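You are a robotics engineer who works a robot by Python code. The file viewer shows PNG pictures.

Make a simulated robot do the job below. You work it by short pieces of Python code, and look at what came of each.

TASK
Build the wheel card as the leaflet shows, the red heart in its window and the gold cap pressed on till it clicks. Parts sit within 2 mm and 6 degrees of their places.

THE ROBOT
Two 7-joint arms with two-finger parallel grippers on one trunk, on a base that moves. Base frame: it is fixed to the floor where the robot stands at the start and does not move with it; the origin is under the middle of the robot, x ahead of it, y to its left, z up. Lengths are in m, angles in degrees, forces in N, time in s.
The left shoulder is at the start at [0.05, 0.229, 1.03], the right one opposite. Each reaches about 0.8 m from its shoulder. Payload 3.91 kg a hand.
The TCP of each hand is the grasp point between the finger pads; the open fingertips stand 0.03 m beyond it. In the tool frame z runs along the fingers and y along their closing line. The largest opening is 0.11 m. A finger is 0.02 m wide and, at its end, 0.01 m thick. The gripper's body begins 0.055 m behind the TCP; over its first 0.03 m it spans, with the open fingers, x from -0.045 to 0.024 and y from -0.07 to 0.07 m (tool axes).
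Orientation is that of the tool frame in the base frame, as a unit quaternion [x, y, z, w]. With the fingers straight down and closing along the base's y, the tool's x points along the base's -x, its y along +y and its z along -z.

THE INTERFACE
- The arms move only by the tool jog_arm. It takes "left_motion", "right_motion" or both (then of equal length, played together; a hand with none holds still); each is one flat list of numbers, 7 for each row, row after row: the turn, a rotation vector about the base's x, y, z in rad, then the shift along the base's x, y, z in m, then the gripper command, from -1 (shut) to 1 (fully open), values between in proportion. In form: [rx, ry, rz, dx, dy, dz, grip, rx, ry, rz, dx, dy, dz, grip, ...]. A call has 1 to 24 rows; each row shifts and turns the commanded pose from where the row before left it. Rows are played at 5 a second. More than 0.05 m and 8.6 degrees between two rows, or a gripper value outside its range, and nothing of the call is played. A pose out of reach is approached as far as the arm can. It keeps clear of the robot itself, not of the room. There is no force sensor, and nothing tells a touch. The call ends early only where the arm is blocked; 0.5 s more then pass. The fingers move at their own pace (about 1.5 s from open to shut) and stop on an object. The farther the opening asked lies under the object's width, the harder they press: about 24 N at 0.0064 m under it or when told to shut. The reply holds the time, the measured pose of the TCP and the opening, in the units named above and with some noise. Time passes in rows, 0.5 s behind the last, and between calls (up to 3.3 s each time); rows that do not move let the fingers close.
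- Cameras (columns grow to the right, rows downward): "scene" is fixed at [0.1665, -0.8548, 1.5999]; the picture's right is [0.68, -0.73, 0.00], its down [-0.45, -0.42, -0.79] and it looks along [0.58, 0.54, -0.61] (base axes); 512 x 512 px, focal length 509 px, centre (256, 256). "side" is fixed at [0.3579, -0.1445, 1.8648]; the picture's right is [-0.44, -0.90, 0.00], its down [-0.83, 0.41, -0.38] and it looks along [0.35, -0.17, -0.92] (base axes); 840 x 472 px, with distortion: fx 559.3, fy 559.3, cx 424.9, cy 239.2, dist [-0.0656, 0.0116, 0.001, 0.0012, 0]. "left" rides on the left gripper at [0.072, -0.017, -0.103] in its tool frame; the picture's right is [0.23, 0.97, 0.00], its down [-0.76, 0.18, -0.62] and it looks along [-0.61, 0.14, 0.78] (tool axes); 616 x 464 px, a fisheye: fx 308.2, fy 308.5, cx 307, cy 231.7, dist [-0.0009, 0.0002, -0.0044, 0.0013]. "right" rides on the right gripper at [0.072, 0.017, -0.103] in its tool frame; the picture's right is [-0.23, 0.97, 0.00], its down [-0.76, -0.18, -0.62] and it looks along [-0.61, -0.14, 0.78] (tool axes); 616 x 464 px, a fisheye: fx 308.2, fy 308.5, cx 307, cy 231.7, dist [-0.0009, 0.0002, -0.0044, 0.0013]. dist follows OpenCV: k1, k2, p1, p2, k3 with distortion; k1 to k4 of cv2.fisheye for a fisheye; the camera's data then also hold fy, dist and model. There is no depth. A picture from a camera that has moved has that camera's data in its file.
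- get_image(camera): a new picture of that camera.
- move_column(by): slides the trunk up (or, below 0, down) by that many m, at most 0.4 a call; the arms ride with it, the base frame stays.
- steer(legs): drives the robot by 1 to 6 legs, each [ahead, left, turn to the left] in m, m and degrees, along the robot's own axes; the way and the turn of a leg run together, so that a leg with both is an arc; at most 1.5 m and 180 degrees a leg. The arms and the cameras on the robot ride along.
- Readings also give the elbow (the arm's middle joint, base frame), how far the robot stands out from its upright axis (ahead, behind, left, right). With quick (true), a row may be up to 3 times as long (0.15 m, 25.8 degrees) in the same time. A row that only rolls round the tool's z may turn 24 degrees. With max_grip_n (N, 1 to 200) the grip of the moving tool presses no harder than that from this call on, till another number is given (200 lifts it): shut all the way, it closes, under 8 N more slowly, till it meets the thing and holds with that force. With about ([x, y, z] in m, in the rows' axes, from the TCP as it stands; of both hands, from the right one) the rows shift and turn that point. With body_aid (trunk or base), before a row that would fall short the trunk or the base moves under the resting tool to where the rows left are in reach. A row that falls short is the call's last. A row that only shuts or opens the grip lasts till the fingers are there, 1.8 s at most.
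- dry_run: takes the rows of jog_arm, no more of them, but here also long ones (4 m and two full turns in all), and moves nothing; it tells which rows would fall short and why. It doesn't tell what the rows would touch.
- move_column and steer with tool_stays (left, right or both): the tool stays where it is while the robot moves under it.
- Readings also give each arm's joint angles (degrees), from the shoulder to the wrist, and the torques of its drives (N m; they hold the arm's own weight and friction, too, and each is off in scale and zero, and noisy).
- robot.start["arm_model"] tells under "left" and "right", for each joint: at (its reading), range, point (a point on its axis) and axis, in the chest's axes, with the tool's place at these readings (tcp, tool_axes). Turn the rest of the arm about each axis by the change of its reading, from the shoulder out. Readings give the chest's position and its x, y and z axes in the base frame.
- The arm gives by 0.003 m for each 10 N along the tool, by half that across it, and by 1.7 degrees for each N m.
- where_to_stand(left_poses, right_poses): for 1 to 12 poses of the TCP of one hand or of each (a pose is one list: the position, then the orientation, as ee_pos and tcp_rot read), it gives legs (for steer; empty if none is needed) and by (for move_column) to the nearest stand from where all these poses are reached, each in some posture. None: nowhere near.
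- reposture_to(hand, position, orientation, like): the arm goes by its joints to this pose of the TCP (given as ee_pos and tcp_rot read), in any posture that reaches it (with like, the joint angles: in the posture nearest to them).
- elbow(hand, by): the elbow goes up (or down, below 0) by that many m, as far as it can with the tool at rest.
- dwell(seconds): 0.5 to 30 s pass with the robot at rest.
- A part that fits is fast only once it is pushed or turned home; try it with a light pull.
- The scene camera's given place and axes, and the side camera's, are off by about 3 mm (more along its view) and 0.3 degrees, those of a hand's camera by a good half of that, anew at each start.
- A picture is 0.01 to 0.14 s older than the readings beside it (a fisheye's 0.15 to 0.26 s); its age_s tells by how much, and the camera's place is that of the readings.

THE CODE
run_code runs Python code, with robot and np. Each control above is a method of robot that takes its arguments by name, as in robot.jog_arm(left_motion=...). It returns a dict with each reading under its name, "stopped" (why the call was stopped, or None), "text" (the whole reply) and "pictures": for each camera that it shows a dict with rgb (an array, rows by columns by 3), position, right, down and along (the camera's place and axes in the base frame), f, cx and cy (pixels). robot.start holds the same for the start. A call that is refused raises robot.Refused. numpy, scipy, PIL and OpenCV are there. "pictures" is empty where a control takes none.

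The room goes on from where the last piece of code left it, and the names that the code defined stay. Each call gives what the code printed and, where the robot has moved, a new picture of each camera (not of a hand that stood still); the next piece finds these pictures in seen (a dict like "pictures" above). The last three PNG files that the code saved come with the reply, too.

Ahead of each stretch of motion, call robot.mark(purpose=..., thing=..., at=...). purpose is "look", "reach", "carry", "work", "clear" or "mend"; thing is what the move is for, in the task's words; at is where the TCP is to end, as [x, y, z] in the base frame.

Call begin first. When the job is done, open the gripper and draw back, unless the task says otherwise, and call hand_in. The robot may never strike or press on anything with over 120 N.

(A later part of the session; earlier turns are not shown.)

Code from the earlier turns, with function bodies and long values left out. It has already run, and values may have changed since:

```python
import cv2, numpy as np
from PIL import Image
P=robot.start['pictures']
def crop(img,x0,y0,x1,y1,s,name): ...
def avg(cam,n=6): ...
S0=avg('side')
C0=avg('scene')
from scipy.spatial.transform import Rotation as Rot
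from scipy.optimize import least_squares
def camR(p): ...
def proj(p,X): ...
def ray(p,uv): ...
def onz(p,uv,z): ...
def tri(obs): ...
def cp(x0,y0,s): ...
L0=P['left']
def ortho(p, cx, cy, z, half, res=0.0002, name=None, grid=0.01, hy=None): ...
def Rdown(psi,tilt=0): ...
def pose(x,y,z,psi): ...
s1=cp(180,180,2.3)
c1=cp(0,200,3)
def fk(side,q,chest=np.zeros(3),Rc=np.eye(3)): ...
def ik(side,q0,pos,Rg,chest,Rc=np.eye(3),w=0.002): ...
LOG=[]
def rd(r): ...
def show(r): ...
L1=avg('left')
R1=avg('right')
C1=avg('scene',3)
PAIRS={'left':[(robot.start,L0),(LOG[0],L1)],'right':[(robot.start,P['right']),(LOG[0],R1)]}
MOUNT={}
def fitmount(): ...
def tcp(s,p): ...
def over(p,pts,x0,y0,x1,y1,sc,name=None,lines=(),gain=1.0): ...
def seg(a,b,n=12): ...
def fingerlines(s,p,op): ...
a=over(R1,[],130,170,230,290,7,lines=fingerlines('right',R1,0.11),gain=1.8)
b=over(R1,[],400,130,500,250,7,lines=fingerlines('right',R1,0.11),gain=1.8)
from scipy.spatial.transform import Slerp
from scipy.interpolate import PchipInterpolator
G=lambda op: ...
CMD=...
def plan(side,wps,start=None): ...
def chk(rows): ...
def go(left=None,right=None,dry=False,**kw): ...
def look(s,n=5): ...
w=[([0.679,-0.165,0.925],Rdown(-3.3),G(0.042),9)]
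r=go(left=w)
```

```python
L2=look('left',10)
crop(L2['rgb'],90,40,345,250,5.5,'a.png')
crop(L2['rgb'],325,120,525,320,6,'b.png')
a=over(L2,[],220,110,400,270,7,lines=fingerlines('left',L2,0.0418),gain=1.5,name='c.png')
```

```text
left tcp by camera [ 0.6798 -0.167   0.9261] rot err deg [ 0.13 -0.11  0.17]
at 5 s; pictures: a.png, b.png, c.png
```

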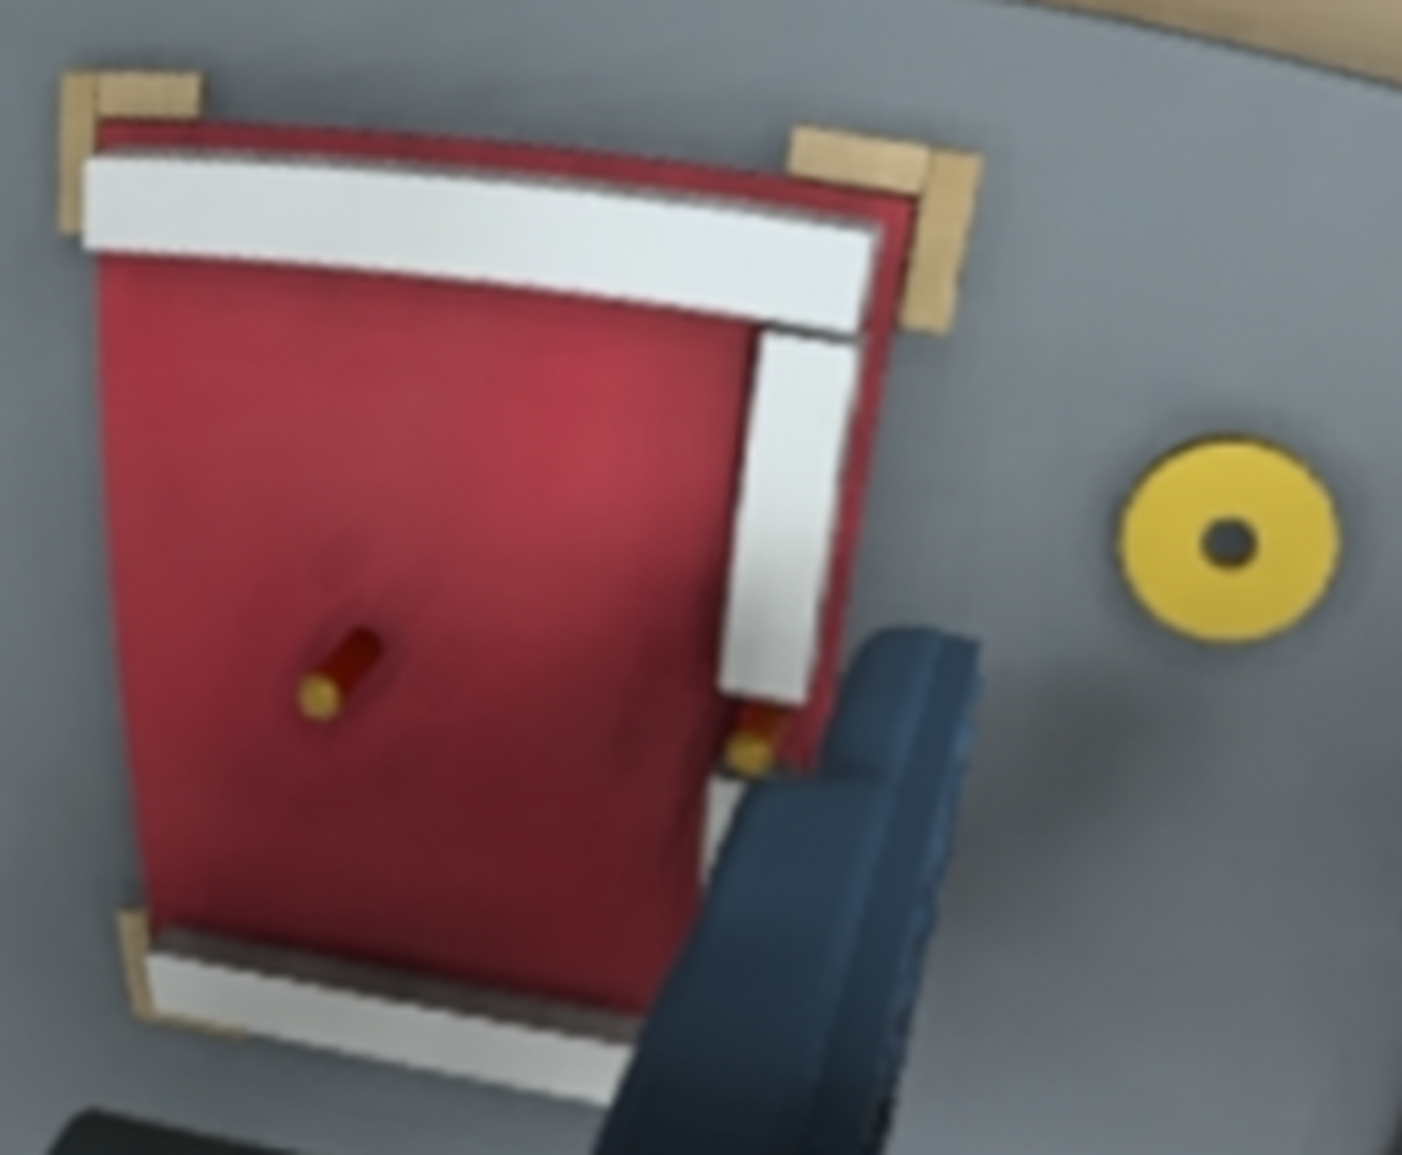

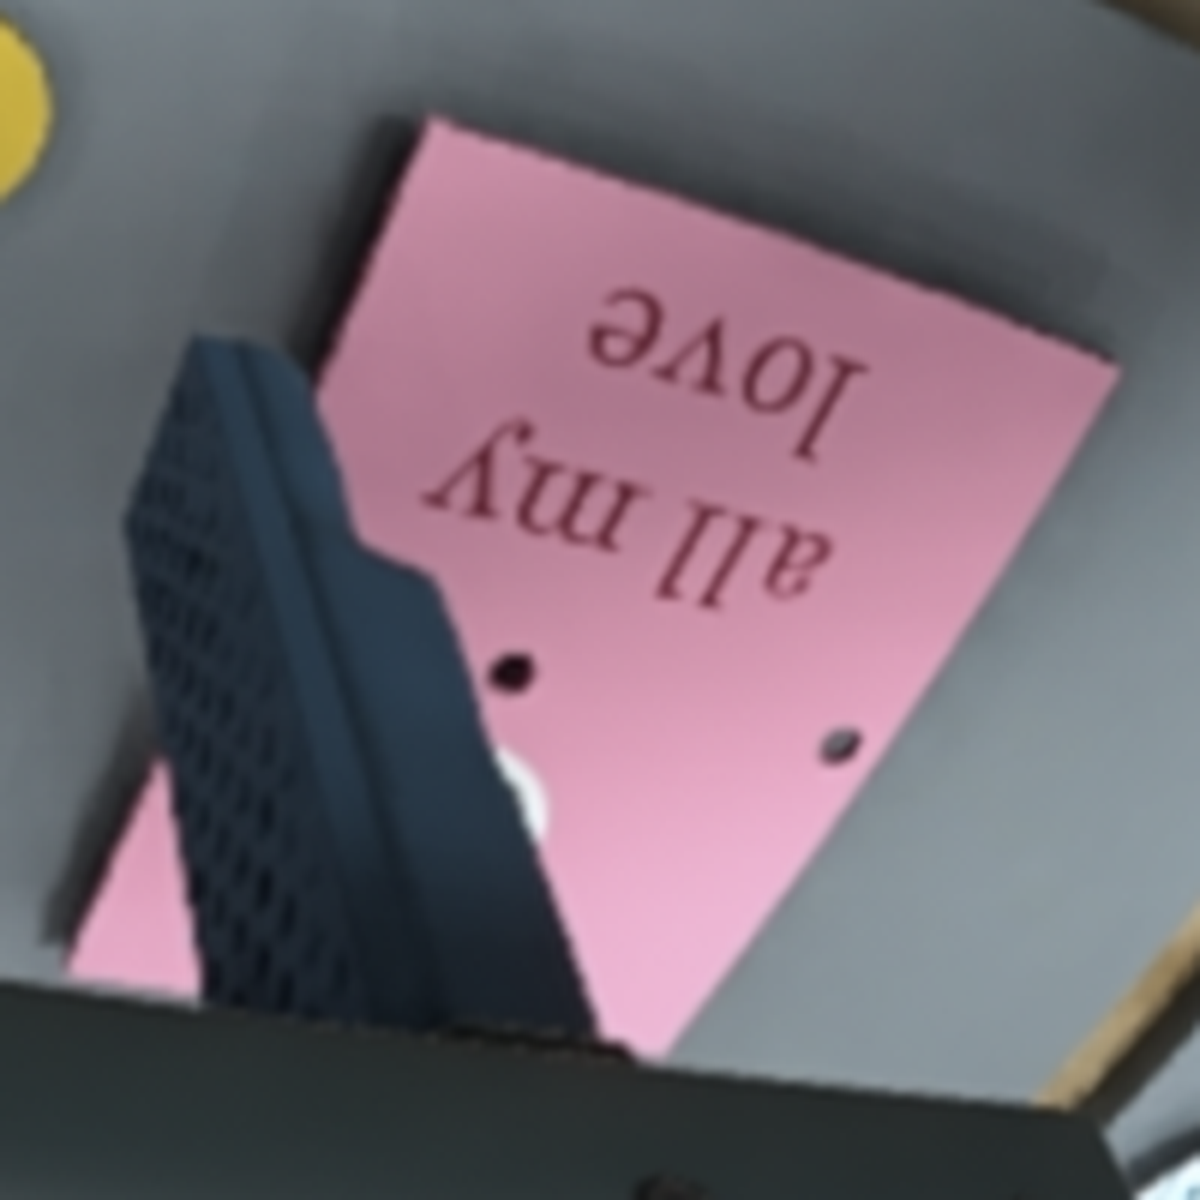

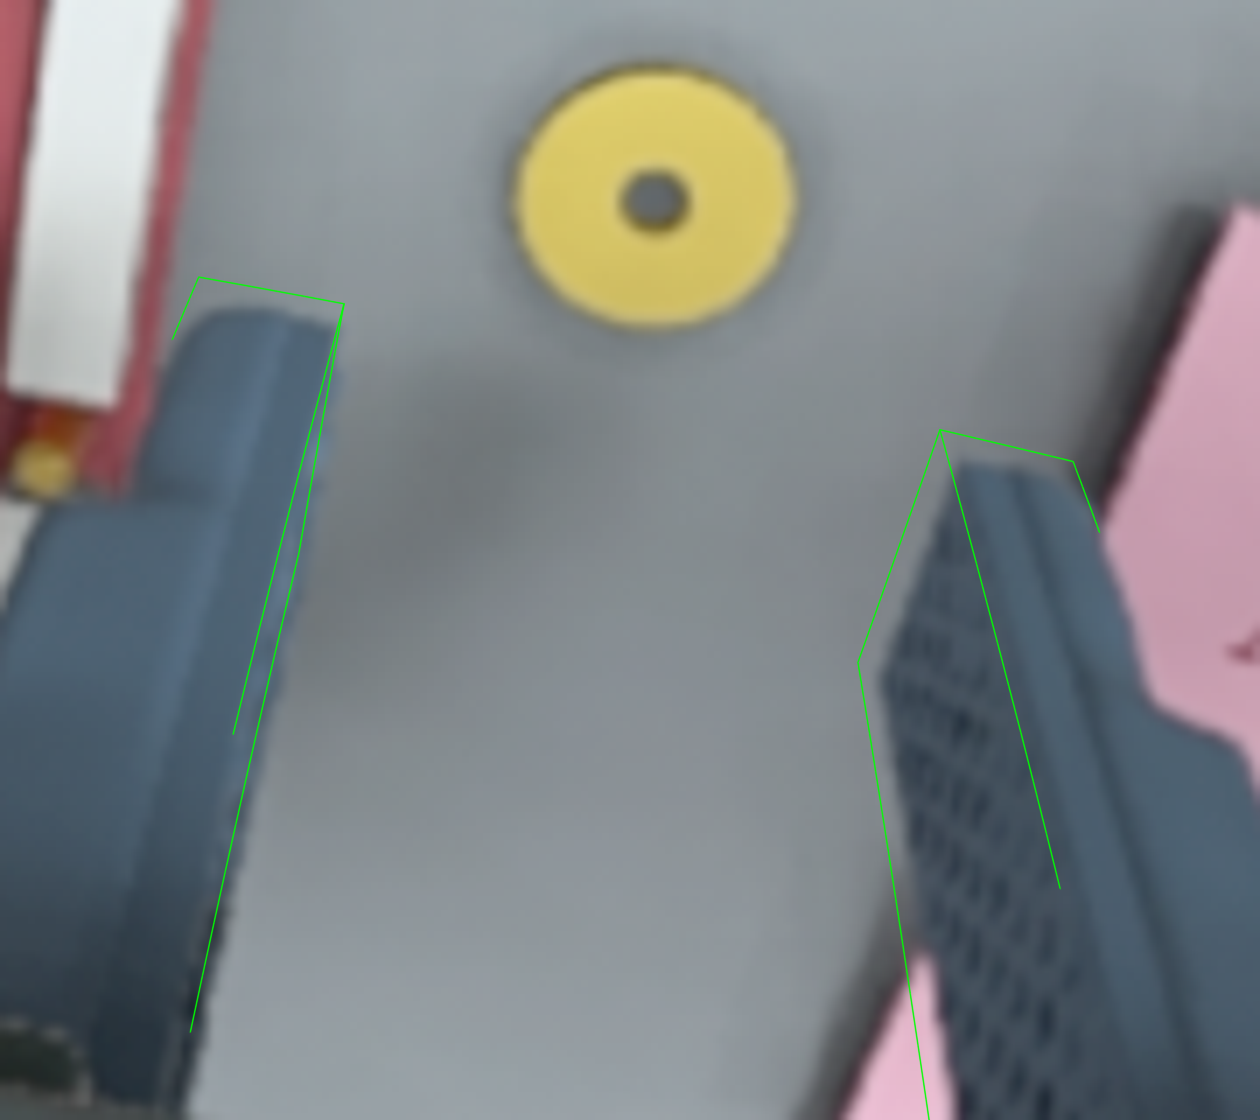

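```python
from scipy.ndimage import map_coordinates, gaussian_filter1d
# ---- model (mm, deg) ----
PAR=dict(bx=706.5,by=-277.3,bth=-3.3,zr=842.,ru0=54.,ru1=67.,ruf0=54.,ruf1=67.,rv0=-39.,rv1=64.,lv0=52.,lv1=64.,lu0=6.,lu1=53.5,zp=850.,rp=2.7,p2v=58.,p2u=0.,zp2=845.,rp2=2.7,zb=835.,bv0=-42.,bv1=66.,bu=70.,
 cx=736.6,cy=-73.8,cth=-3.2,cz=843.,cu=70.,cv0=-42.,cv1=66.,crh=3.5,ch2=58.,cwu=31.,crw=15.,crw2=20.,
 wx=762.8,wy=-444.5,wz=844.,wr=48.,wrh=3.3,ax=677.6,ay=-164.5,az=836.,ar=14.,arh=3.5,ox=654.5,oy=-402.,oz=840.,orr=8.5)
SIG={k:5. for k in PAR}
for c in ('left','right','side','scene'):
    for i in range(6): PAR[c+str(i)]=0.; SIG[c+str(i)]=((1.8 if c in('left','right') else 3.5) if i<3 else (0.18 if c in('left','right') else 0.3))
    PAR[c+'b']=0.; SIG[c+'b']=0.3
PRI=dict(PAR)
def fr(x,y,th,uv,z):
    c,s=np.cos(np.radians(th)),np.sin(np.radians(th)); uv=np.asarray(uv,float)
    return np.stack([x+c*uv[:,0]-s*uv[:,1],y+s*uv[:,0]+c*uv[:,1],np.broadcast_to(z,len(uv))],1)/1000
def ln(a,b,t): return np.outer(1-t,a)+np.outer(t,b)
def ci(u,v,r,t): return np.stack([u+r*np.cos(2*np.pi*t),v+r*np.sin(2*np.pi*t)],1)
def rect(u0,u1,v0,v1,k,t):
    c=[(u0,v0),(u1,v0),(u1,v1),(u0,v1)]; return ln(c[k],c[(k+1)%4],t)   # ccw seen from above
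CUR={}  # name -> (func(Q,t), n, colour class inside, sign(+1: class inside the ccw curve, -1: class outside), closed)
B=lambda Q,uv,z: fr(Q['bx'],Q['by'],Q['bth'],uv,z)
Cv=lambda Q,uv: fr(Q['cx'],Q['cy'],Q['cth'],uv,Q['cz'])
for k in range(4):
    n=(5,24,5,24)[k]
    CUR['railN%d'%k]=(lambda Q,t,k=k:B(Q,rect(-Q['ru1'],-Q['ru0'],Q['rv0'],Q['rv1'],k,t),Q['zr']),n,'white',1,False)
    CUR['railF%d'%k]=(lambda Q,t,k=k:B(Q,rect(Q['ruf0'],Q['ruf1'],Q['rv0'],Q['rv1'],k,t),Q['zr']),n,'white',1,False)
    n=(12,5,12,5)[k]
    if k!=3: CUR['railA%d'%k]=(lambda Q,t,k=k:B(Q,rect(-Q['lu1'],-Q['lu0'],Q['lv0'],Q['lv1'],k,t),Q['zr']),n,'white',1,False)
    if k!=1: CUR['railB%d'%k]=(lambda Q,t,k=k:B(Q,rect(Q['lu0'],Q['lu1'],Q['lv0'],Q['lv1'],k,t),Q['zr']),n,'white',1,False)
    CUR['cov%d'%k]=(lambda Q,t,k=k:Cv(Q,rect(-Q['cu'],Q['cu'],Q['cv0'],Q['cv1'],k,t)),30,'pink',1,False)
CUR['covh']=(lambda Q,t:Cv(Q,ci(0,0,Q['crh'],t)),12,'pink',-1,True)
CUR['covh2']=(lambda Q,t:Cv(Q,ci(0,Q['ch2'],Q['crh'],t)),12,'pink',-1,True)
CUR['covw']=(lambda Q,t:Cv(Q,ci(Q['cwu'],0,Q['crw'],t)),24,'white',-1,True)
CUR['wheel']=(lambda Q,t:fr(Q['wx'],Q['wy'],0,ci(0,0,Q['wr'],t),Q['wz']),60,'white',1,True)
CUR['wheelh']=(lambda Q,t:fr(Q['wx'],Q['wy'],0,ci(0,0,Q['wrh'],t),Q['wz']),12,'white',-1,True)
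CUR['wash']=(lambda Q,t:fr(Q['ax'],Q['ay'],0,ci(0,0,Q['ar'],t),Q['az']),36,'yellow',1,True)
CUR['washh']=(lambda Q,t:fr(Q['ax'],Q['ay'],0,ci(0,0,Q['arh'],t),Q['az']),12,'yellow',-1,True)
CUR['wood']=(lambda Q,t:fr(Q['ox'],Q['oy'],0,ci(0,0,Q['orr'],t),Q['oz']),20,'tan',1,True)
CUR['pin']=(lambda Q,t:B(Q,ci(0,0,Q['rp'],t),Q['zp']),16,'gold',1,True)
CUR['pin2']=(lambda Q,t:B(Q,ci(Q['p2u'],Q['p2v'],Q['rp2'],t),Q['zp2']),16,'gold',1,True)
def isclass(c,cl):
    r,g,b=c[:,0],c[:,1],c[:,2]; m=c.max(1)
    if cl=='white': return (c.min(1)>105)&(m-c.min(1)<0.2*m)
    if cl=='pink': return (r>120)&(r>=b)&(b>g)&(g>0.5*r)&(r-g>12)
    if cl=='yellow': return (r>110)&(g>0.7*r)&(b<0.6*r)
    if cl=='tan': return (r>110)&(g>0.7*r)&(b<0.85*r)
    if cl=='gold': return (r>70)&(g>0.5*r)&(b<0.7*r)
    return np.ones(len(c),bool)
CHAN={'white':[0.2,0.5,0.3],'pink':[0.8,0.0,0.2],'yellow':[0.6,0.4,0],'tan':[0.8,0.2,0],'gold':[0,1,0]}
VIEWS={}
def addview(name,cam,p,curves,op=None,sp=0.15,sr=0.02):
    VIEWS[name]=dict(cam=cam,p=p,curves=curves,op=op,obs={})
    for i in range(6): PAR[name+'_%d'%i]=PRI[name+'_%d'%i]=0.; SIG[name+'_%d'%i]=sp if i<3 else sr
def corr(p,cam,Q=None,name=None):
    Q=Q or PAR; R=camR(p); d=np.array([Q[cam+str(i)] for i in range(6)])
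    pos=np.array(p['position'])+R@d[:3]/1000; R=R@Rot.from_rotvec(np.radians(d[3:])).as_matrix()
    if name:
        e=np.array([Q[name+'_%d'%i] for i in range(6)]); pos=pos+e[:3]/1000; R=Rot.from_rotvec(np.radians(e[3:])).as_matrix()@R
    q=dict(p); q.update(position=pos,right=R[:,0],down=R[:,1],along=R[:,2]); return q
def V(name,Q=None): v=VIEWS[name]; return corr(v['p'],v['cam'],Q,name)
def handmask(cam,p,op,dil=5):
    m=np.zeros(p['rgb'].shape[:2],np.uint8)
    if cam not in('left','right'): return m
    t,R=tcp(cam,p)
    for sg in(1,-1):
        for (z0,z1,th,w) in((0.005,0.03,0.01,0.01),(-0.06,0.01,0.016,0.013)):
            pts=np.array([[x,sg*(op/2+y),z] for x in(-w,w) for y in(0,th) for z in np.linspace(z0,z1,6)])
            cv2.fillConvexPoly(m,cv2.convexHull(np.round(proj(p,pts@R.T+t)).astype(np.int32)),1)
    poly=np.array([[0,464],[0,330],[55,275],[100,238],[300,268],[510,302],[616,400],[616,464]] if cam=='left' else [[0,464],[0,400],[105,295],[300,270],[525,230],[560,275],[616,330],[616,464]])
    cv2.fillPoly(m,[poly],1)
    return cv2.dilate(m,np.ones((2*dil+1,2*dil+1),np.uint8))
def samp(img,uv): return np.stack([map_coordinates(img[...,c],[uv[...,1],uv[...,0]],order=3,mode='nearest',prefilter=False) for c in range(3)],-1)
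from scipy.ndimage import spline_filter
def measure(name,W=3.0):
    v=VIEWS[name]; pc=V(name)
    if 'img' not in v:
        v['img']=np.stack([spline_filter(v['p']['rgb'][...,c].astype(float),3) for c in range(3)],-1); v['mask']=handmask(v['cam'],v['p'],v['op'])
    img=v['img']; H,Wd=img.shape[:2]; v['obs']={}
    for cn in v['curves']:
        f,n,cl,sg,closed=CUR[cn]
        t=(np.arange(n)+0.5)/n
        if not closed: t=(0.25+0.5*t) if n<=5 else (0.06+0.88*t)
        X=f(PAR,t); T=f(PAR,t+1e-4)-X; N=np.cross(T,[0,0,1.]); N=N/np.linalg.norm(N,axis=1)[:,None]*sg  # away from the class
        u=proj(pc,X); tu=proj(pc,X+T)-u; tu/=np.linalg.norm(tu,axis=1)[:,None]
        nu=np.stack([tu[:,1],-tu[:,0]],1); nu*=np.sign(((proj(pc,X+N*1e-4)-u)*nu).sum(1))[:,None]
        s=np.arange(-W-1,W+1.01,0.1)
        prof=samp(img,u[:,None,:]+s[None,:,None]*nu[:,None,:])@np.array(CHAN.get(cl,[.33,.33,.33]))
        g=-gaussian_filter1d(prof,3,axis=1,order=1)*10
        g2=g*(np.abs(s)<=W); i=g2.argmax(1); ii=np.arange(n); i=np.clip(i,1,len(s)-2)
        d=(g[ii,i-1]-g[ii,i+1])/(2*(g[ii,i-1]-2*g[ii,i]+g[ii,i+1])-1e-9)
        so=s[i]+0.1*np.clip(d,-1,1); ue=u+so[:,None]*nu
        ok=(np.abs(so)<W-0.1)&(g[ii,i]>6)&(ue[:,0]>3)&(ue[:,0]<Wd-4)&(ue[:,1]>3)&(ue[:,1]<H-4)
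        ok&=isclass(samp(img,ue-1.8*nu),cl)
        ok&=v['mask'][np.clip(np.round(ue[:,1]).astype(int),0,H-1),np.clip(np.round(ue[:,0]).astype(int),0,Wd-1)]==0
        # an edge whose side wall faces the camera is less trustworthy
        wall=((np.array(pc['position'])-X)*N).sum(1)/np.linalg.norm(np.array(pc['position'])-X,axis=1)
        wt=np.where((wall>0.08)&(cl!='gold'),0.35,1.0)
        if ok.sum(): v['obs'][cn]=(t[ok],ue[ok],nu[ok],wt[ok])
EXTRA=[]
def resid(Q,names,detail=False):
    out=[];D={}
    for nm in names:
        v=VIEWS[nm]
        if not v['obs']: continue
        pc=V(nm,Q); Xs=np.vstack([CUR[cn][0](Q,o[0]) for cn,o in v['obs'].items()])
        ue,nu,wt=[np.concatenate([o[k] for o in v['obs'].values()]) for k in(1,2,3)]
        e=((ue-proj(pc,Xs))*nu).sum(1)-Q[v['cam']+'b']; out.append(e*wt/0.3); D[nm]=e
    for f in EXTRA: out.append(np.atleast_1d(f(Q)))
    return D if detail else np.concatenate(out)
def solve(names=None,keys=None,W=(3,2,1.5),quiet=False):
    names=names or list(VIEWS); keys=keys or list(PAR)
    for w in W:
        for nm in names: measure(nm,w)
        x0=np.array([PAR[k] for k in keys]); pr=np.array([PRI[k] for k in keys]); sg=np.array([SIG[k] for k in keys])
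        def f(x):
            Q=dict(PAR); Q.update(zip(keys,x)); e=resid(Q,names)
            e=np.sign(e)*np.sqrt(2*(np.sqrt(1+e*e)-1))
            return np.r_[e,(x-pr)/sg]
        s=least_squares(f,x0,method='lm',x_scale=sg,diff_step=None,max_nfev=12*len(keys))
        PAR.update(zip(keys,s.x))
    sd=dict(zip(keys,np.sqrt(np.diag(np.linalg.inv(s.jac.T@s.jac)))))
    if not quiet:
        for nm,e in resid(PAR,names,True).items(): print(nm,len(e),'rms %.2f med %.2f'%(e.std(),np.median(np.abs(e))),[round(PAR[nm+'_%d'%i],2) for i in range(6)])
        print(', '.join('%s=%.2f(%.2f)'%(k,PAR[k],sd[k]) for k in keys if '_' not in k))
    return sd
def drawview(nm,x0,y0,x1,y1,sc,name,gain=1.0):
    v=VIEWS[nm]; pc=V(nm); im=over(pc,[],x0,y0,x1,y1,sc,lines=[CUR[c][0](PAR,np.linspace(0,1,40)) for c in v['curves']],gain=gain)
    for cn,o in v['obs'].items():
        for u in (o[1]-[x0,y0]+0.5)*sc: cv2.circle(im,(int(u[0]),int(u[1])),2,(0,0,255),-1)
    Image.fromarray(im).save(name)
RAILS=[c for c in CUR if c.startswith('rail')]; COV=['cov0','cov1','cov2','cov3','covw']
addview('S0','side',S0,RAILS+COV+['wheel','wash','wood'],sp=1e-3,sr=1e-4)
addview('C0','scene',C0,RAILS+COV+['wheel','wash','wood'],sp=1e-3,sr=1e-4)
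addview('L0','left',L0,COV+['wheel','wood'],0.11,sp=0.3,sr=0.04)
addview('L1','left',L1,RAILS+COV+['wheel','wash','wood','covh','covh2','washh'],0.11,sp=0.3,sr=0.04)
addview('R1','right',R1,RAILS+COV+['wheel','wash','wood'],0.11,sp=0.3,sr=0.04)
addview('L2','left',L2,RAILS+COV+['wheel','wash','wood','covh','covh2','washh','pin','pin2'],0.042,sp=0.3,sr=0.04)
import time; t0=time.time(); solve(); print(time.time()-t0)
drawview('L2',0,40,345,250,4.2,'a.png'); drawview('L1',100,10,480,200,3.8,'b.png'); drawview('L2',325,120,525,320,5,'c.png')
```

```text
S0 433 rms 0.16 med 0.08 [np.float64(0.0), np.float64(0.0), np.float64(-0.0), np.float64(-0.0), np.float64(-0.0), np.float64(0.0)]
C0 434 rms 0.11 med 0.07 [np.float64(-0.0), np.float64(0.0), np.float64(0.0), np.float64(-0.0), np.float64(0.0), np.float64(-0.0)]
L0 150 rms 0.21 med 0.14 [np.float64(-0.2), np.float64(0.57), np.float64(-0.06), np.float64(0.1), np.float64(0.04), np.float64(0.02)]
L1 457 rms 0.16 med 0.10 [np.float64(0.69), np.float64(-0.51), np.float64(-0.75), np.float64(-0.05), np.float64(-0.04), np.float64(-0.03)]
R1 350 rms 0.15 med 0.10 [np.float64(0.01), np.float64(-0.02), np.float64(0.03), np.float64(-0.0), np.float64(-0.0), np.float64(0.01)]
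L2 315 rms 0.27 med 0.12 [np.float64(-0.55), np.float64(-0.08), np.float64(0.79), np.float64(-0.05), np.float64(-0.0), np.float64(0.03)]
bx=709.02(1.12), by=-276.69(1.12), bth=-3.45(0.09), zr=842.29(1.12), ru0=54.99(0.21), ru1=66.89(0.23), ruf0=55.01(0.26), ruf1=66.73(0.23), rv0=-38.54(0.24), rv1=62.93(0.25), lv0=52.47(0.23), lv1=63.36(0.24), lu0=6.48(0.20), lu1=53.51(5.00), zp=849.92(1.16), rp=2.70(0.08), p2v=58.00(5.00), p2u=0.00(5.00), zp2=845.00(5.00), rp2=2.70(5.00), zb=835.00(5.00), bv0=-42.00(5.00), bv1=66.00(5.00), bu=70.00(5.00), cx=738.25(1.17), cy=-73.19(1.17), cth=-3.45(0.10), cz=843.15(1.15), cu=69.78(0.13), cv0=-42.03(0.18), cv1=65.58(0.19), crh=3.40(0.14), ch2=57.74(0.24), cwu=30.91(0.16), crw=15.43(0.13), crw2=20.00(5.00), wx=765.62(1.14), wy=-444.11(1.12), wz=842.48(1.16), wr=47.97(0.12), wrh=3.30(5.00), ax=678.97(1.13), ay=-164.07(1.13), az=836.87(1.13), ar=12.66(0.07), arh=3.51(0.09), ox=656.63(1.09), oy=-401.44(1.08), oz=839.42(1.14), orr=7.51(0.10), left0=-1.26(1.08), left1=-2.20(1.09), left2=-1.06(1.05), left3=-0.23(0.06), left4=0.12(0.06), left5=-0.13(0.07), leftb=0.25(0.06), right0=-0.52(1.12), right1=1.02(1.16), right2=-0.40(1.10), right3=-0.04(0.09), right4=0.10(0.09), right5=-0.12(0.08), rightb=0.25(0.05), side0=-2.38(2.12), side1=0.17(2.30), side2=3.24(1.36), side3=0.13(0.12), side4=0.04(0.11), side5=-0.17(0.08), sideb=0.26(0.04), scene0=-1.59(1.73), scene1=-2.66(1.82), scene2=-0.38(1.63), scene3=-0.11(0.09), scene4=0.09(0.09), scene5=0.12(0.08), sceneb=0.24(0.04)
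30.758455276489258
at 5 s; pictures: a.png, b.png, c.png
```

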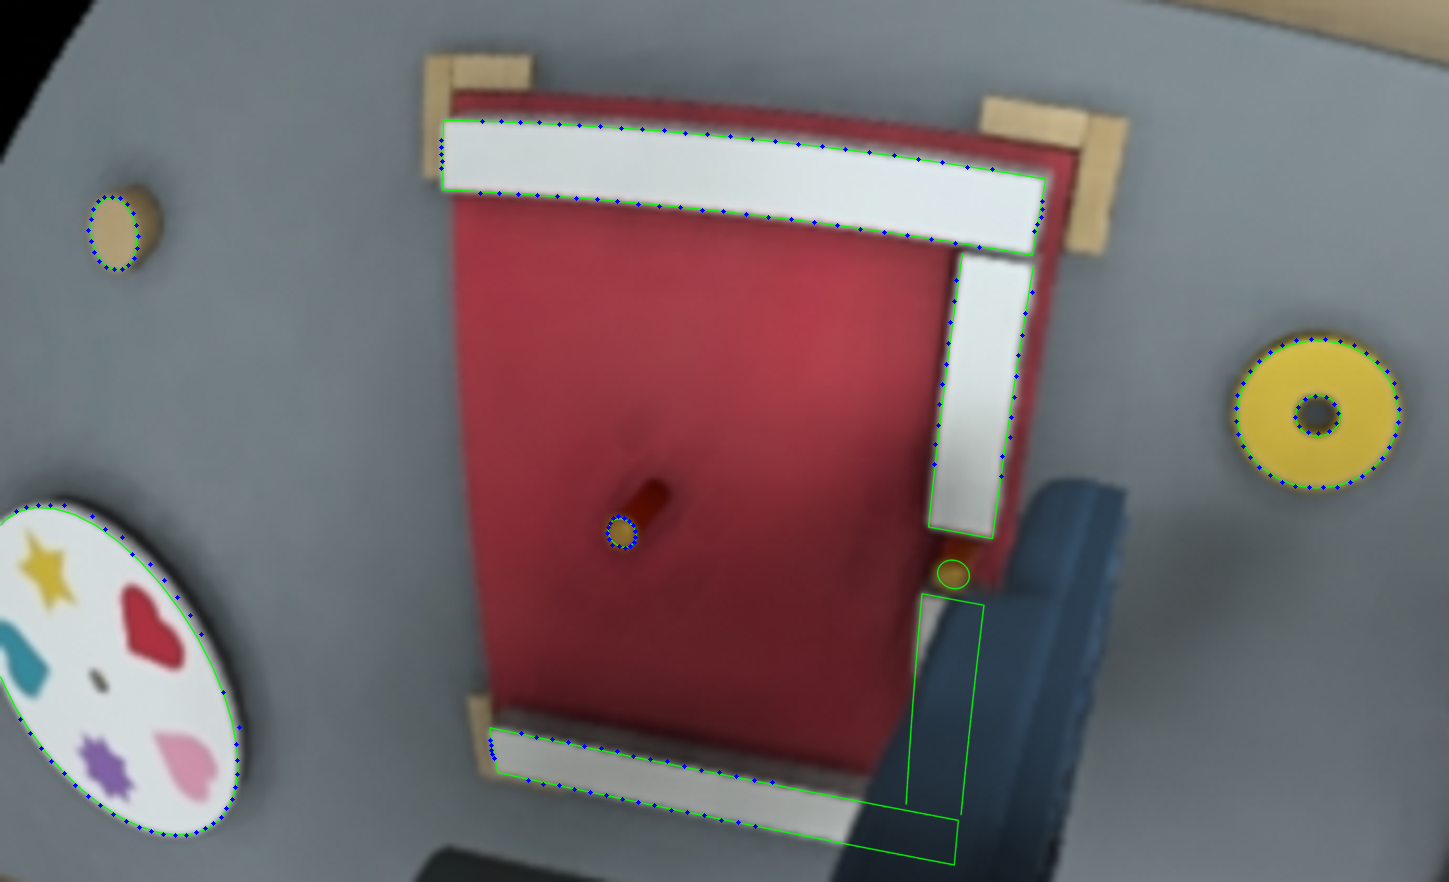

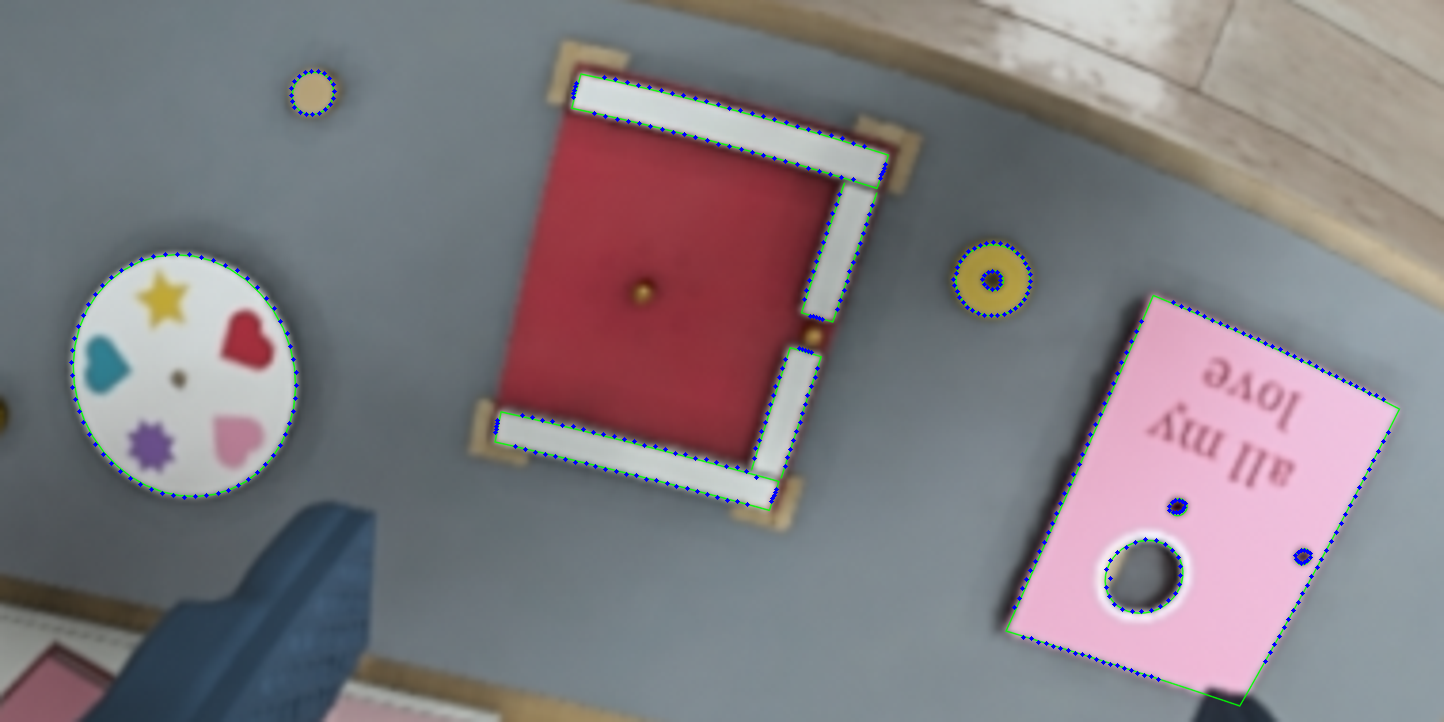

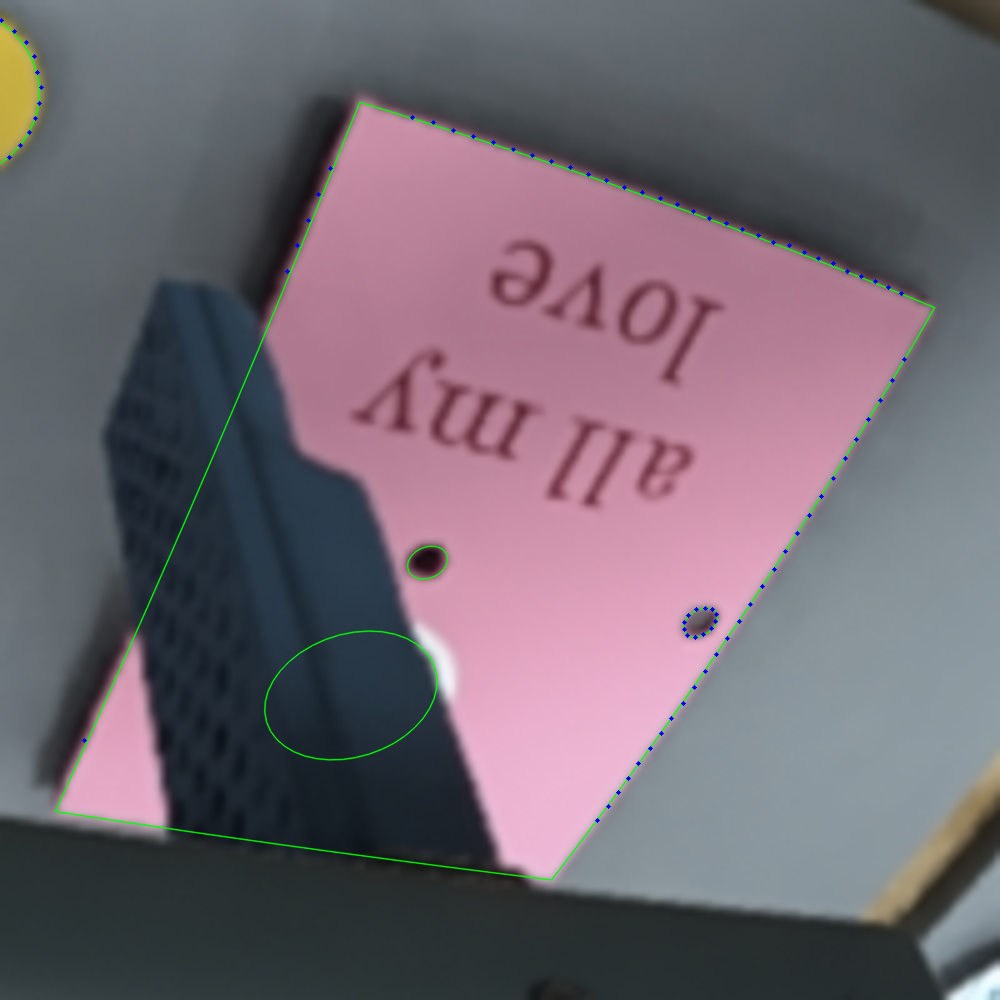

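```python
for k,v,s in (('fw',9.5,1.),('ft',30.,0.2),('fe',0.,0.4),('fb',0.2,0.2)): PAR[k]=PRI[k]=v; SIG[k]=s
def fcurve(Q,op,sg,kind,t):
    y=sg*(op*500+Q['fe']); w=Q['fw']; z=Q['ft']
    a,b={'tip':([w,y,z],[-w,y,z]),'far':([-w,y,z],[-w,y,z-30]),'near':([w,y,z],[w,y+sg*4,z])}[kind]
    return ln(a,b,t)/1000
def toolcam(cam,p,Q=None):
    q=dict(p); Rm,tm=MOUNT[cam]; q.update(position=tm,right=Rm[:,0],down=Rm[:,1],along=Rm[:,2]); return corr(q,cam,Q)
FOBS={}
def fmeasure(nm,cam,p,op,W=3.,kinds=('tip','far','near')):
    pc=toolcam(cam,p); img=np.stack([spline_filter(p['rgb'][...,c].astype(float),3) for c in range(3)],-1); L=[]
    for sg in(1,-1):
        for kind in kinds:
            n={'tip':10,'far':10,'near':3}[kind]; t=np.linspace(0.15,0.85,n) if kind!='near' else np.linspace(0.4,0.9,n)
            X=fcurve(PAR,op,sg,kind,t); u=proj(pc,X); tu=proj(pc,fcurve(PAR,op,sg,kind,t+1e-3))-u; tu/=np.linalg.norm(tu,axis=1)[:,None]
            nu=np.stack([tu[:,1],-tu[:,0]],1)
            inside=proj(pc,[[0,sg*(op/2+0.004),0.02]])[0]
            nu*=np.sign(((u.mean(0)-inside)*nu.mean(0)).sum())
            s=np.arange(-W-1,W+1.01,0.1); col=samp(img,u[:,None,:]+s[None,:,None]*nu[:,None,:]); prof=col@np.array([.6,.4,0])
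            g=gaussian_filter1d(prof,3,axis=1,order=1)*10; i=np.clip((g*(np.abs(s)<=W)).argmax(1),1,len(s)-2); ii=np.arange(n)
            d=(g[ii,i-1]-g[ii,i+1])/(2*(g[ii,i-1]-2*g[ii,i]+g[ii,i+1])-1e-9); so=s[i]+0.1*np.clip(d,-1,1); ue=u+so[:,None]*nu
            cin=samp(img,ue-1.8*nu)
            ok=(np.abs(so)<W-.1)&(g[ii,i]>12)&(cin[:,2]>cin[:,0]+8)&(cin[:,0]<75)
            if ok.sum(): L.append((sg,kind,t[ok],ue[ok],nu[ok]))
    FOBS[nm]=(cam,p,op,L)
def fres(Q,detail=False):
    out={}
    for nm,(cam,p,op,L) in FOBS.items():
        pc=toolcam(cam,p,Q)
        X=np.vstack([fcurve(Q,op,sg,kind,t) for sg,kind,t,ue,nu in L]); ue=np.vstack([l[3] for l in L]); nu=np.vstack([l[4] for l in L])
        out[nm]=((ue-proj(pc,X))*nu).sum(1)+Q['fb']
    return out if detail else np.concatenate(list(out.values()))/0.3
EXTRA[:]=[fres]
FV=[('L0','left',L0,.11),('L1','left',L1,.11),('L2','left',L2,.042),('R1','right',R1,.11),('R0','right',P['right'],.11)]
for a in FV: fmeasure(*a,W=4)
VIEWS['L2']['curves'].remove('wheel')
solve(W=(1.5,),quiet=True)
for a in FV: fmeasure(*a,W=2)
solve(W=(1.5,))
for k,e in fres(PAR,True).items(): print(k,len(e),e.std().round(2))
def fdraw(cam,p,op,box,sc,name=None,gain=1.6):
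    return over(toolcam(cam,p),[],*box,sc,name=name,lines=[fcurve(PAR,op,sg,k,np.linspace(0,1,10)) for sg in(1,-1) for k in('tip','far','near')],gain=gain)
fdraw('left',L2,.042,(220,140,400,270),7,'a.png'); fdraw('left',L1,.11,(160,130,460,270),4.6,'b.png'); fdraw('right',R1,.11,(160,130,460,270),4.6,'c.png');
```

```text
S0 433 rms 0.15 med 0.09 [np.float64(0.0), np.float64(0.0), np.float64(-0.0), np.float64(-0.0), np.float64(-0.0), np.float64(0.0)]
C0 434 rms 0.12 med 0.08 [np.float64(-0.0), np.float64(0.0), np.float64(0.0), np.float64(-0.0), np.float64(0.0), np.float64(-0.0)]
L0 150 rms 0.21 med 0.15 [np.float64(-0.33), np.float64(0.59), np.float64(0.01), np.float64(0.08), np.float64(0.04), np.float64(0.01)]
L1 456 rms 0.14 med 0.10 [np.float64(0.58), np.float64(-0.64), np.float64(-0.69), np.float64(-0.08), np.float64(-0.04), np.float64(-0.03)]
R1 350 rms 0.17 med 0.11 [np.float64(0.42), np.float64(0.05), np.float64(0.08), np.float64(0.03), np.float64(-0.03), np.float64(-0.03)]
L2 274 rms 0.20 med 0.12 [np.float64(-0.74), np.float64(-0.05), np.float64(0.66), np.float64(-0.05), np.float64(0.0), np.float64(0.01)]
bx=710.15(0.37), by=-276.36(0.32), bth=-3.46(0.05), zr=840.26(0.44), ru0=55.07(0.21), ru1=67.02(0.22), ruf0=55.04(0.25), ruf1=66.86(0.23), rv0=-38.57(0.23), rv1=63.12(0.25), lv0=52.55(0.22), lv1=63.55(0.24), lu0=6.46(0.20), lu1=53.50(5.00), zp=847.85(0.55), rp=2.73(0.08), p2v=58.00(5.00), p2u=0.00(5.00), zp2=845.00(5.00), rp2=2.70(5.00), zb=835.00(5.00), bv0=-42.00(5.00), bv1=66.00(5.00), bu=70.00(5.00), cx=739.38(0.36), cy=-72.72(0.30), cth=-3.47(0.07), cz=841.44(0.48), cu=69.88(0.12), cv0=-42.01(0.17), cv1=65.77(0.18), crh=3.35(0.14), ch2=57.86(0.24), cwu=30.98(0.16), crw=15.49(0.13), crw2=20.00(5.00), wx=766.90(0.41), wy=-443.92(0.30), wz=840.46(0.53), wr=48.07(0.11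), wrh=3.30(5.00), ax=680.08(0.32), ay=-163.54(0.25), az=834.88(0.48), ar=12.71(0.07), arh=3.49(0.09), ox=657.65(0.34), oy=-401.20(0.27), oz=837.30(0.48), orr=7.56(0.10), left0=-1.15(0.13), left1=-2.18(0.20), left2=0.93(0.26), left3=-0.24(0.06), left4=0.16(0.05), left5=-0.09(0.03), leftb=0.21(0.06), right0=-0.54(0.16), right1=-0.83(0.23), right2=0.51(0.25), right3=-0.17(0.07), right4=0.08(0.06), right5=-0.14(0.03), rightb=0.25(0.05), side0=-2.72(1.94), side1=1.10(2.19), side2=4.20(0.77), side3=0.18(0.11), side4=0.01(0.10), side5=-0.15(0.04), sideb=0.24(0.04), scene0=-1.46(1.43), scene1=-1.41(1.63), scene2=-0.18(1.16), scene3=-0.08(0.08), scene4=0.12(0.07), scene5=0.12(0.06), sceneb=0.23(0.04), fw=9.62(0.07), ft=29.93(0.20), fe=0.35(0.10), fb=0.17(0.19)
L0 40 0.19
L1 46 0.17
L2 32 0.48
R1 44 0.12
R0 39 0.24
at 5 s; pictures: a.png, b.png, c.png
```

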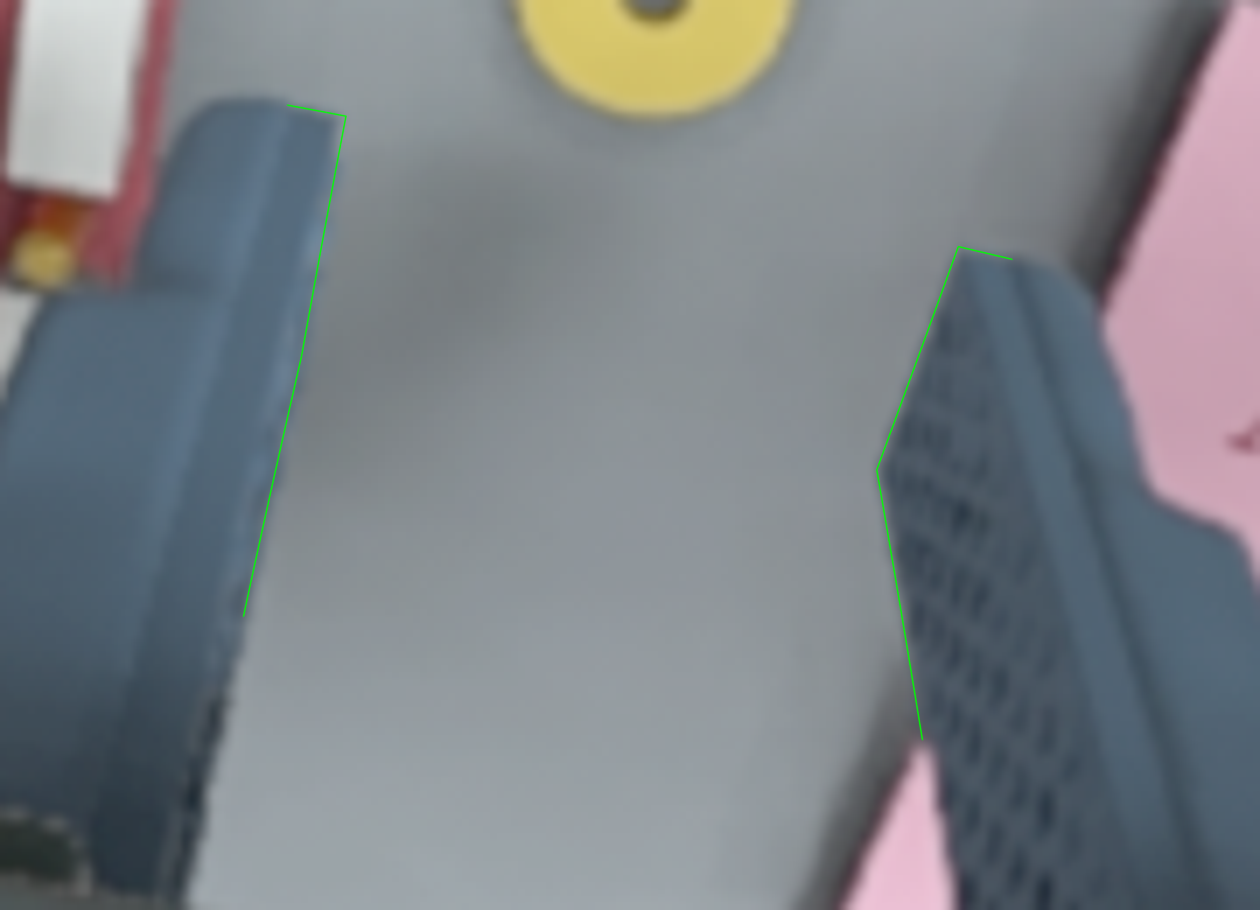

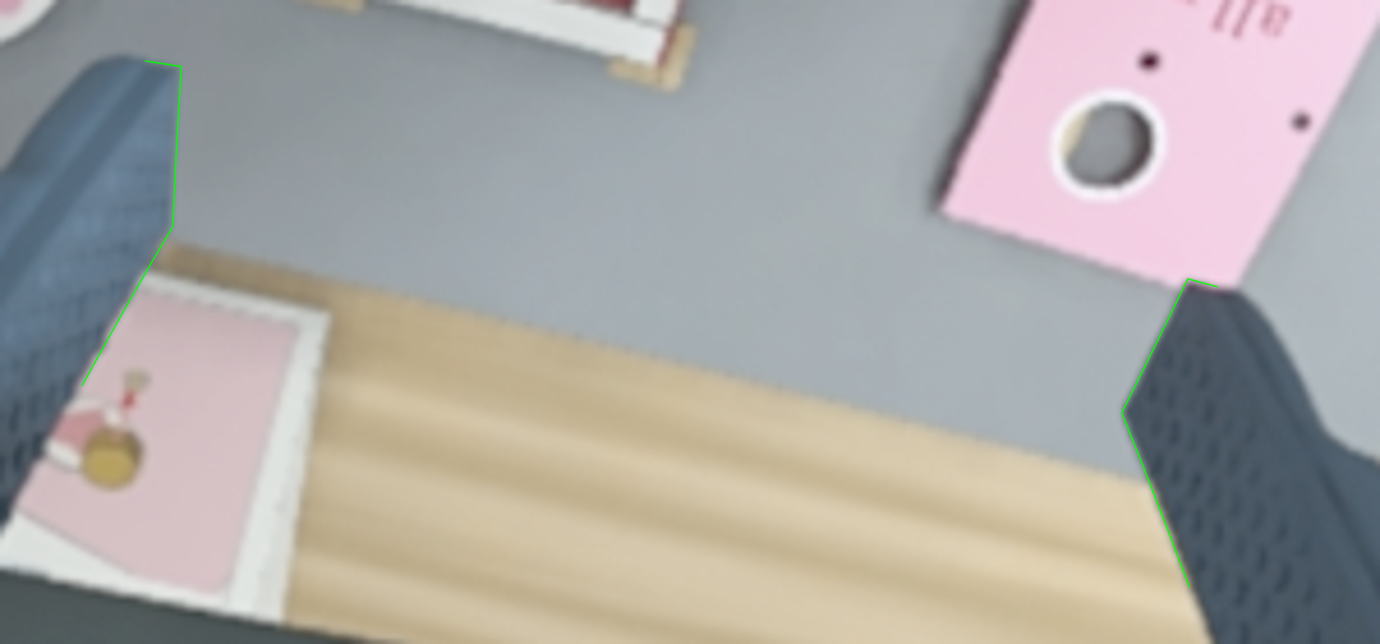

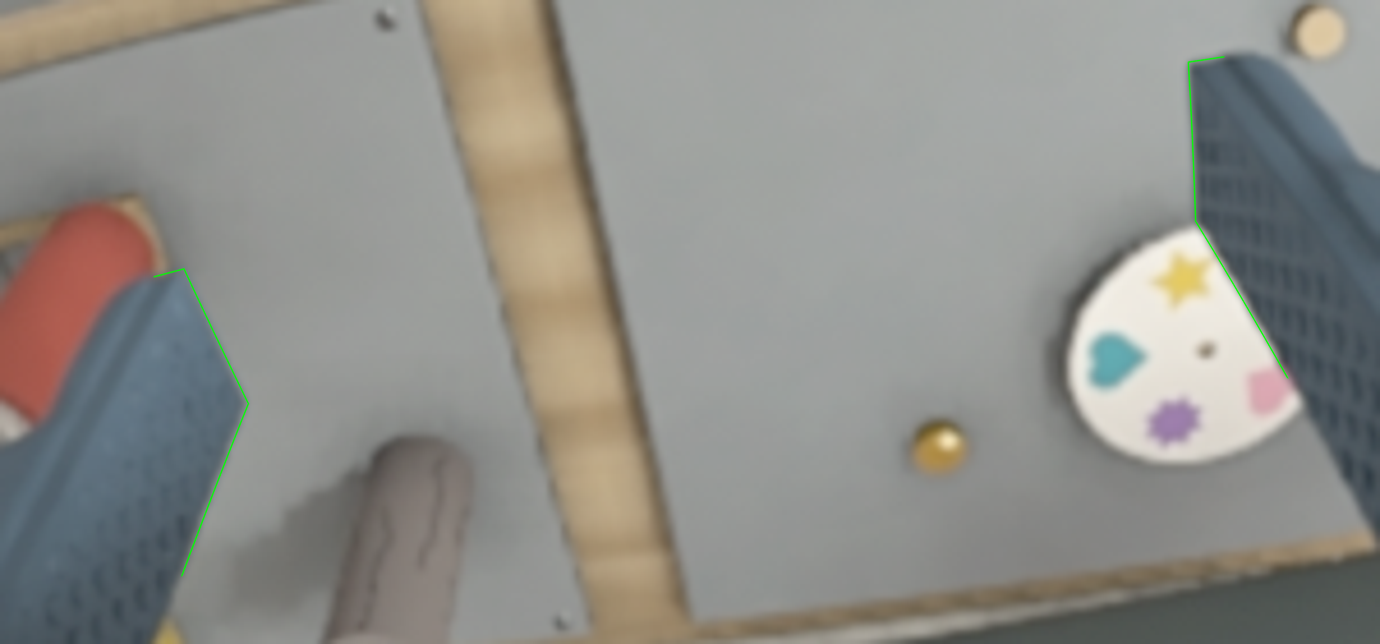

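```python
for k,v in dict(mz=831.,mu0=-95.,mu1=190.,mv0=-355.,mv1=380.).items(): PAR[k]=PRI[k]=v; SIG[k]=10.
def toB(X): 
    c,s=np.cos(np.radians(PAR['bth'])),np.sin(np.radians(PAR['bth'])); d=np.atleast_2d(X)*1000-[PAR['bx'],PAR['by'],0]
    return np.stack([c*d[:,0]+s*d[:,1],-s*d[:,0]+c*d[:,1],d[:,2]],1)
for k,o in {'matNL':[(V('S0'),s1(122,478)),(V('C0'),c1(303,161))],'matNR':[(V('S0'),s1(943,148)),(V('C0'),c1(996,755))],'matFL':[(V('S0'),s1(43,186)),(V('C0'),c1(561,41))]}.items():
    Xk,e=tri(o); print(k,toB(Xk).round(1),e)
l2=cp(90,40,5.5)
print('pin foot',[toB(onz(V('L2'),l2(366,648),z)).round(1) for z in (.831,.833,.835)])
print('plate NL',[toB(onz(V('L2'),l2(912,203),z)).round(1) for z in (.831,.833,.835)])
print('plate NR',[toB(onz(V('L2'),l2(100,122),z)).round(1) for z in (.831,.833,.835)])
def circ(x,y,r,z): return fr(x,y,0,ci(0,0,r,np.linspace(0,1,60)),z)
a=over(V('L2'),[],285,110,345,170,12,lines=[circ(PAR['ax'],PAR['ay'],13,PAR['az']-3)[15:45]],gain=1.5)
b=over(V('C0'),[],170,280,200,310,24,lines=[circ(PAR['ax'],PAR['ay'],13,PAR['az']-3)[25:50]],gain=1.5)
Image.fromarray(np.hstack([a,b])).save('a.png')
a=over(V('L2'),[],0,70,80,250,6,lines=[circ(PAR['ox'],PAR['oy'],7.7,831.3)],gain=1.5)
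b=over(V('R1'),[],340,110,480,245,8,lines=[circ(PAR['ox'],PAR['oy'],7.7,831.3)],gain=1.5)
Image.fromarray(np.hstack([a,b])).save('b.png')
a=over(V('C0'),[],130,230,280,350,9,gain=2.0,name='c.png')
```

```text
matNL [[-93.4 379.3 832.2]] [array([-0.01, -0.21]), array([-0.14,  0.06])]
matNR [[ -93.4 -357.7  825.9]] [array([0., 0.]), array([ 0., -0.])]
matFL [[173.7 378.5 829.8]] [array([-0.01, -0.14]), array([-0.08,  0.05])]
pin foot [array([[ 1.30e+00, -6.00e-01,  8.31e+02]]), array([[1.00e-01, 3.00e-01, 8.33e+02]]), array([[ -1. ,   1.2, 835. ]])]
plate NL [array([[-69.3,  65.5, 831. ]]), array([[-69.7,  65.7, 833. ]]), array([[-70.2,  66. , 835. ]])]
plate NR [array([[-69.6, -42.5, 831. ]]), array([[-70. , -41.2, 833. ]]), array([[-70.4, -39.9, 835. ]])]
at 5 s; pictures: a.png, b.png, c.png
```

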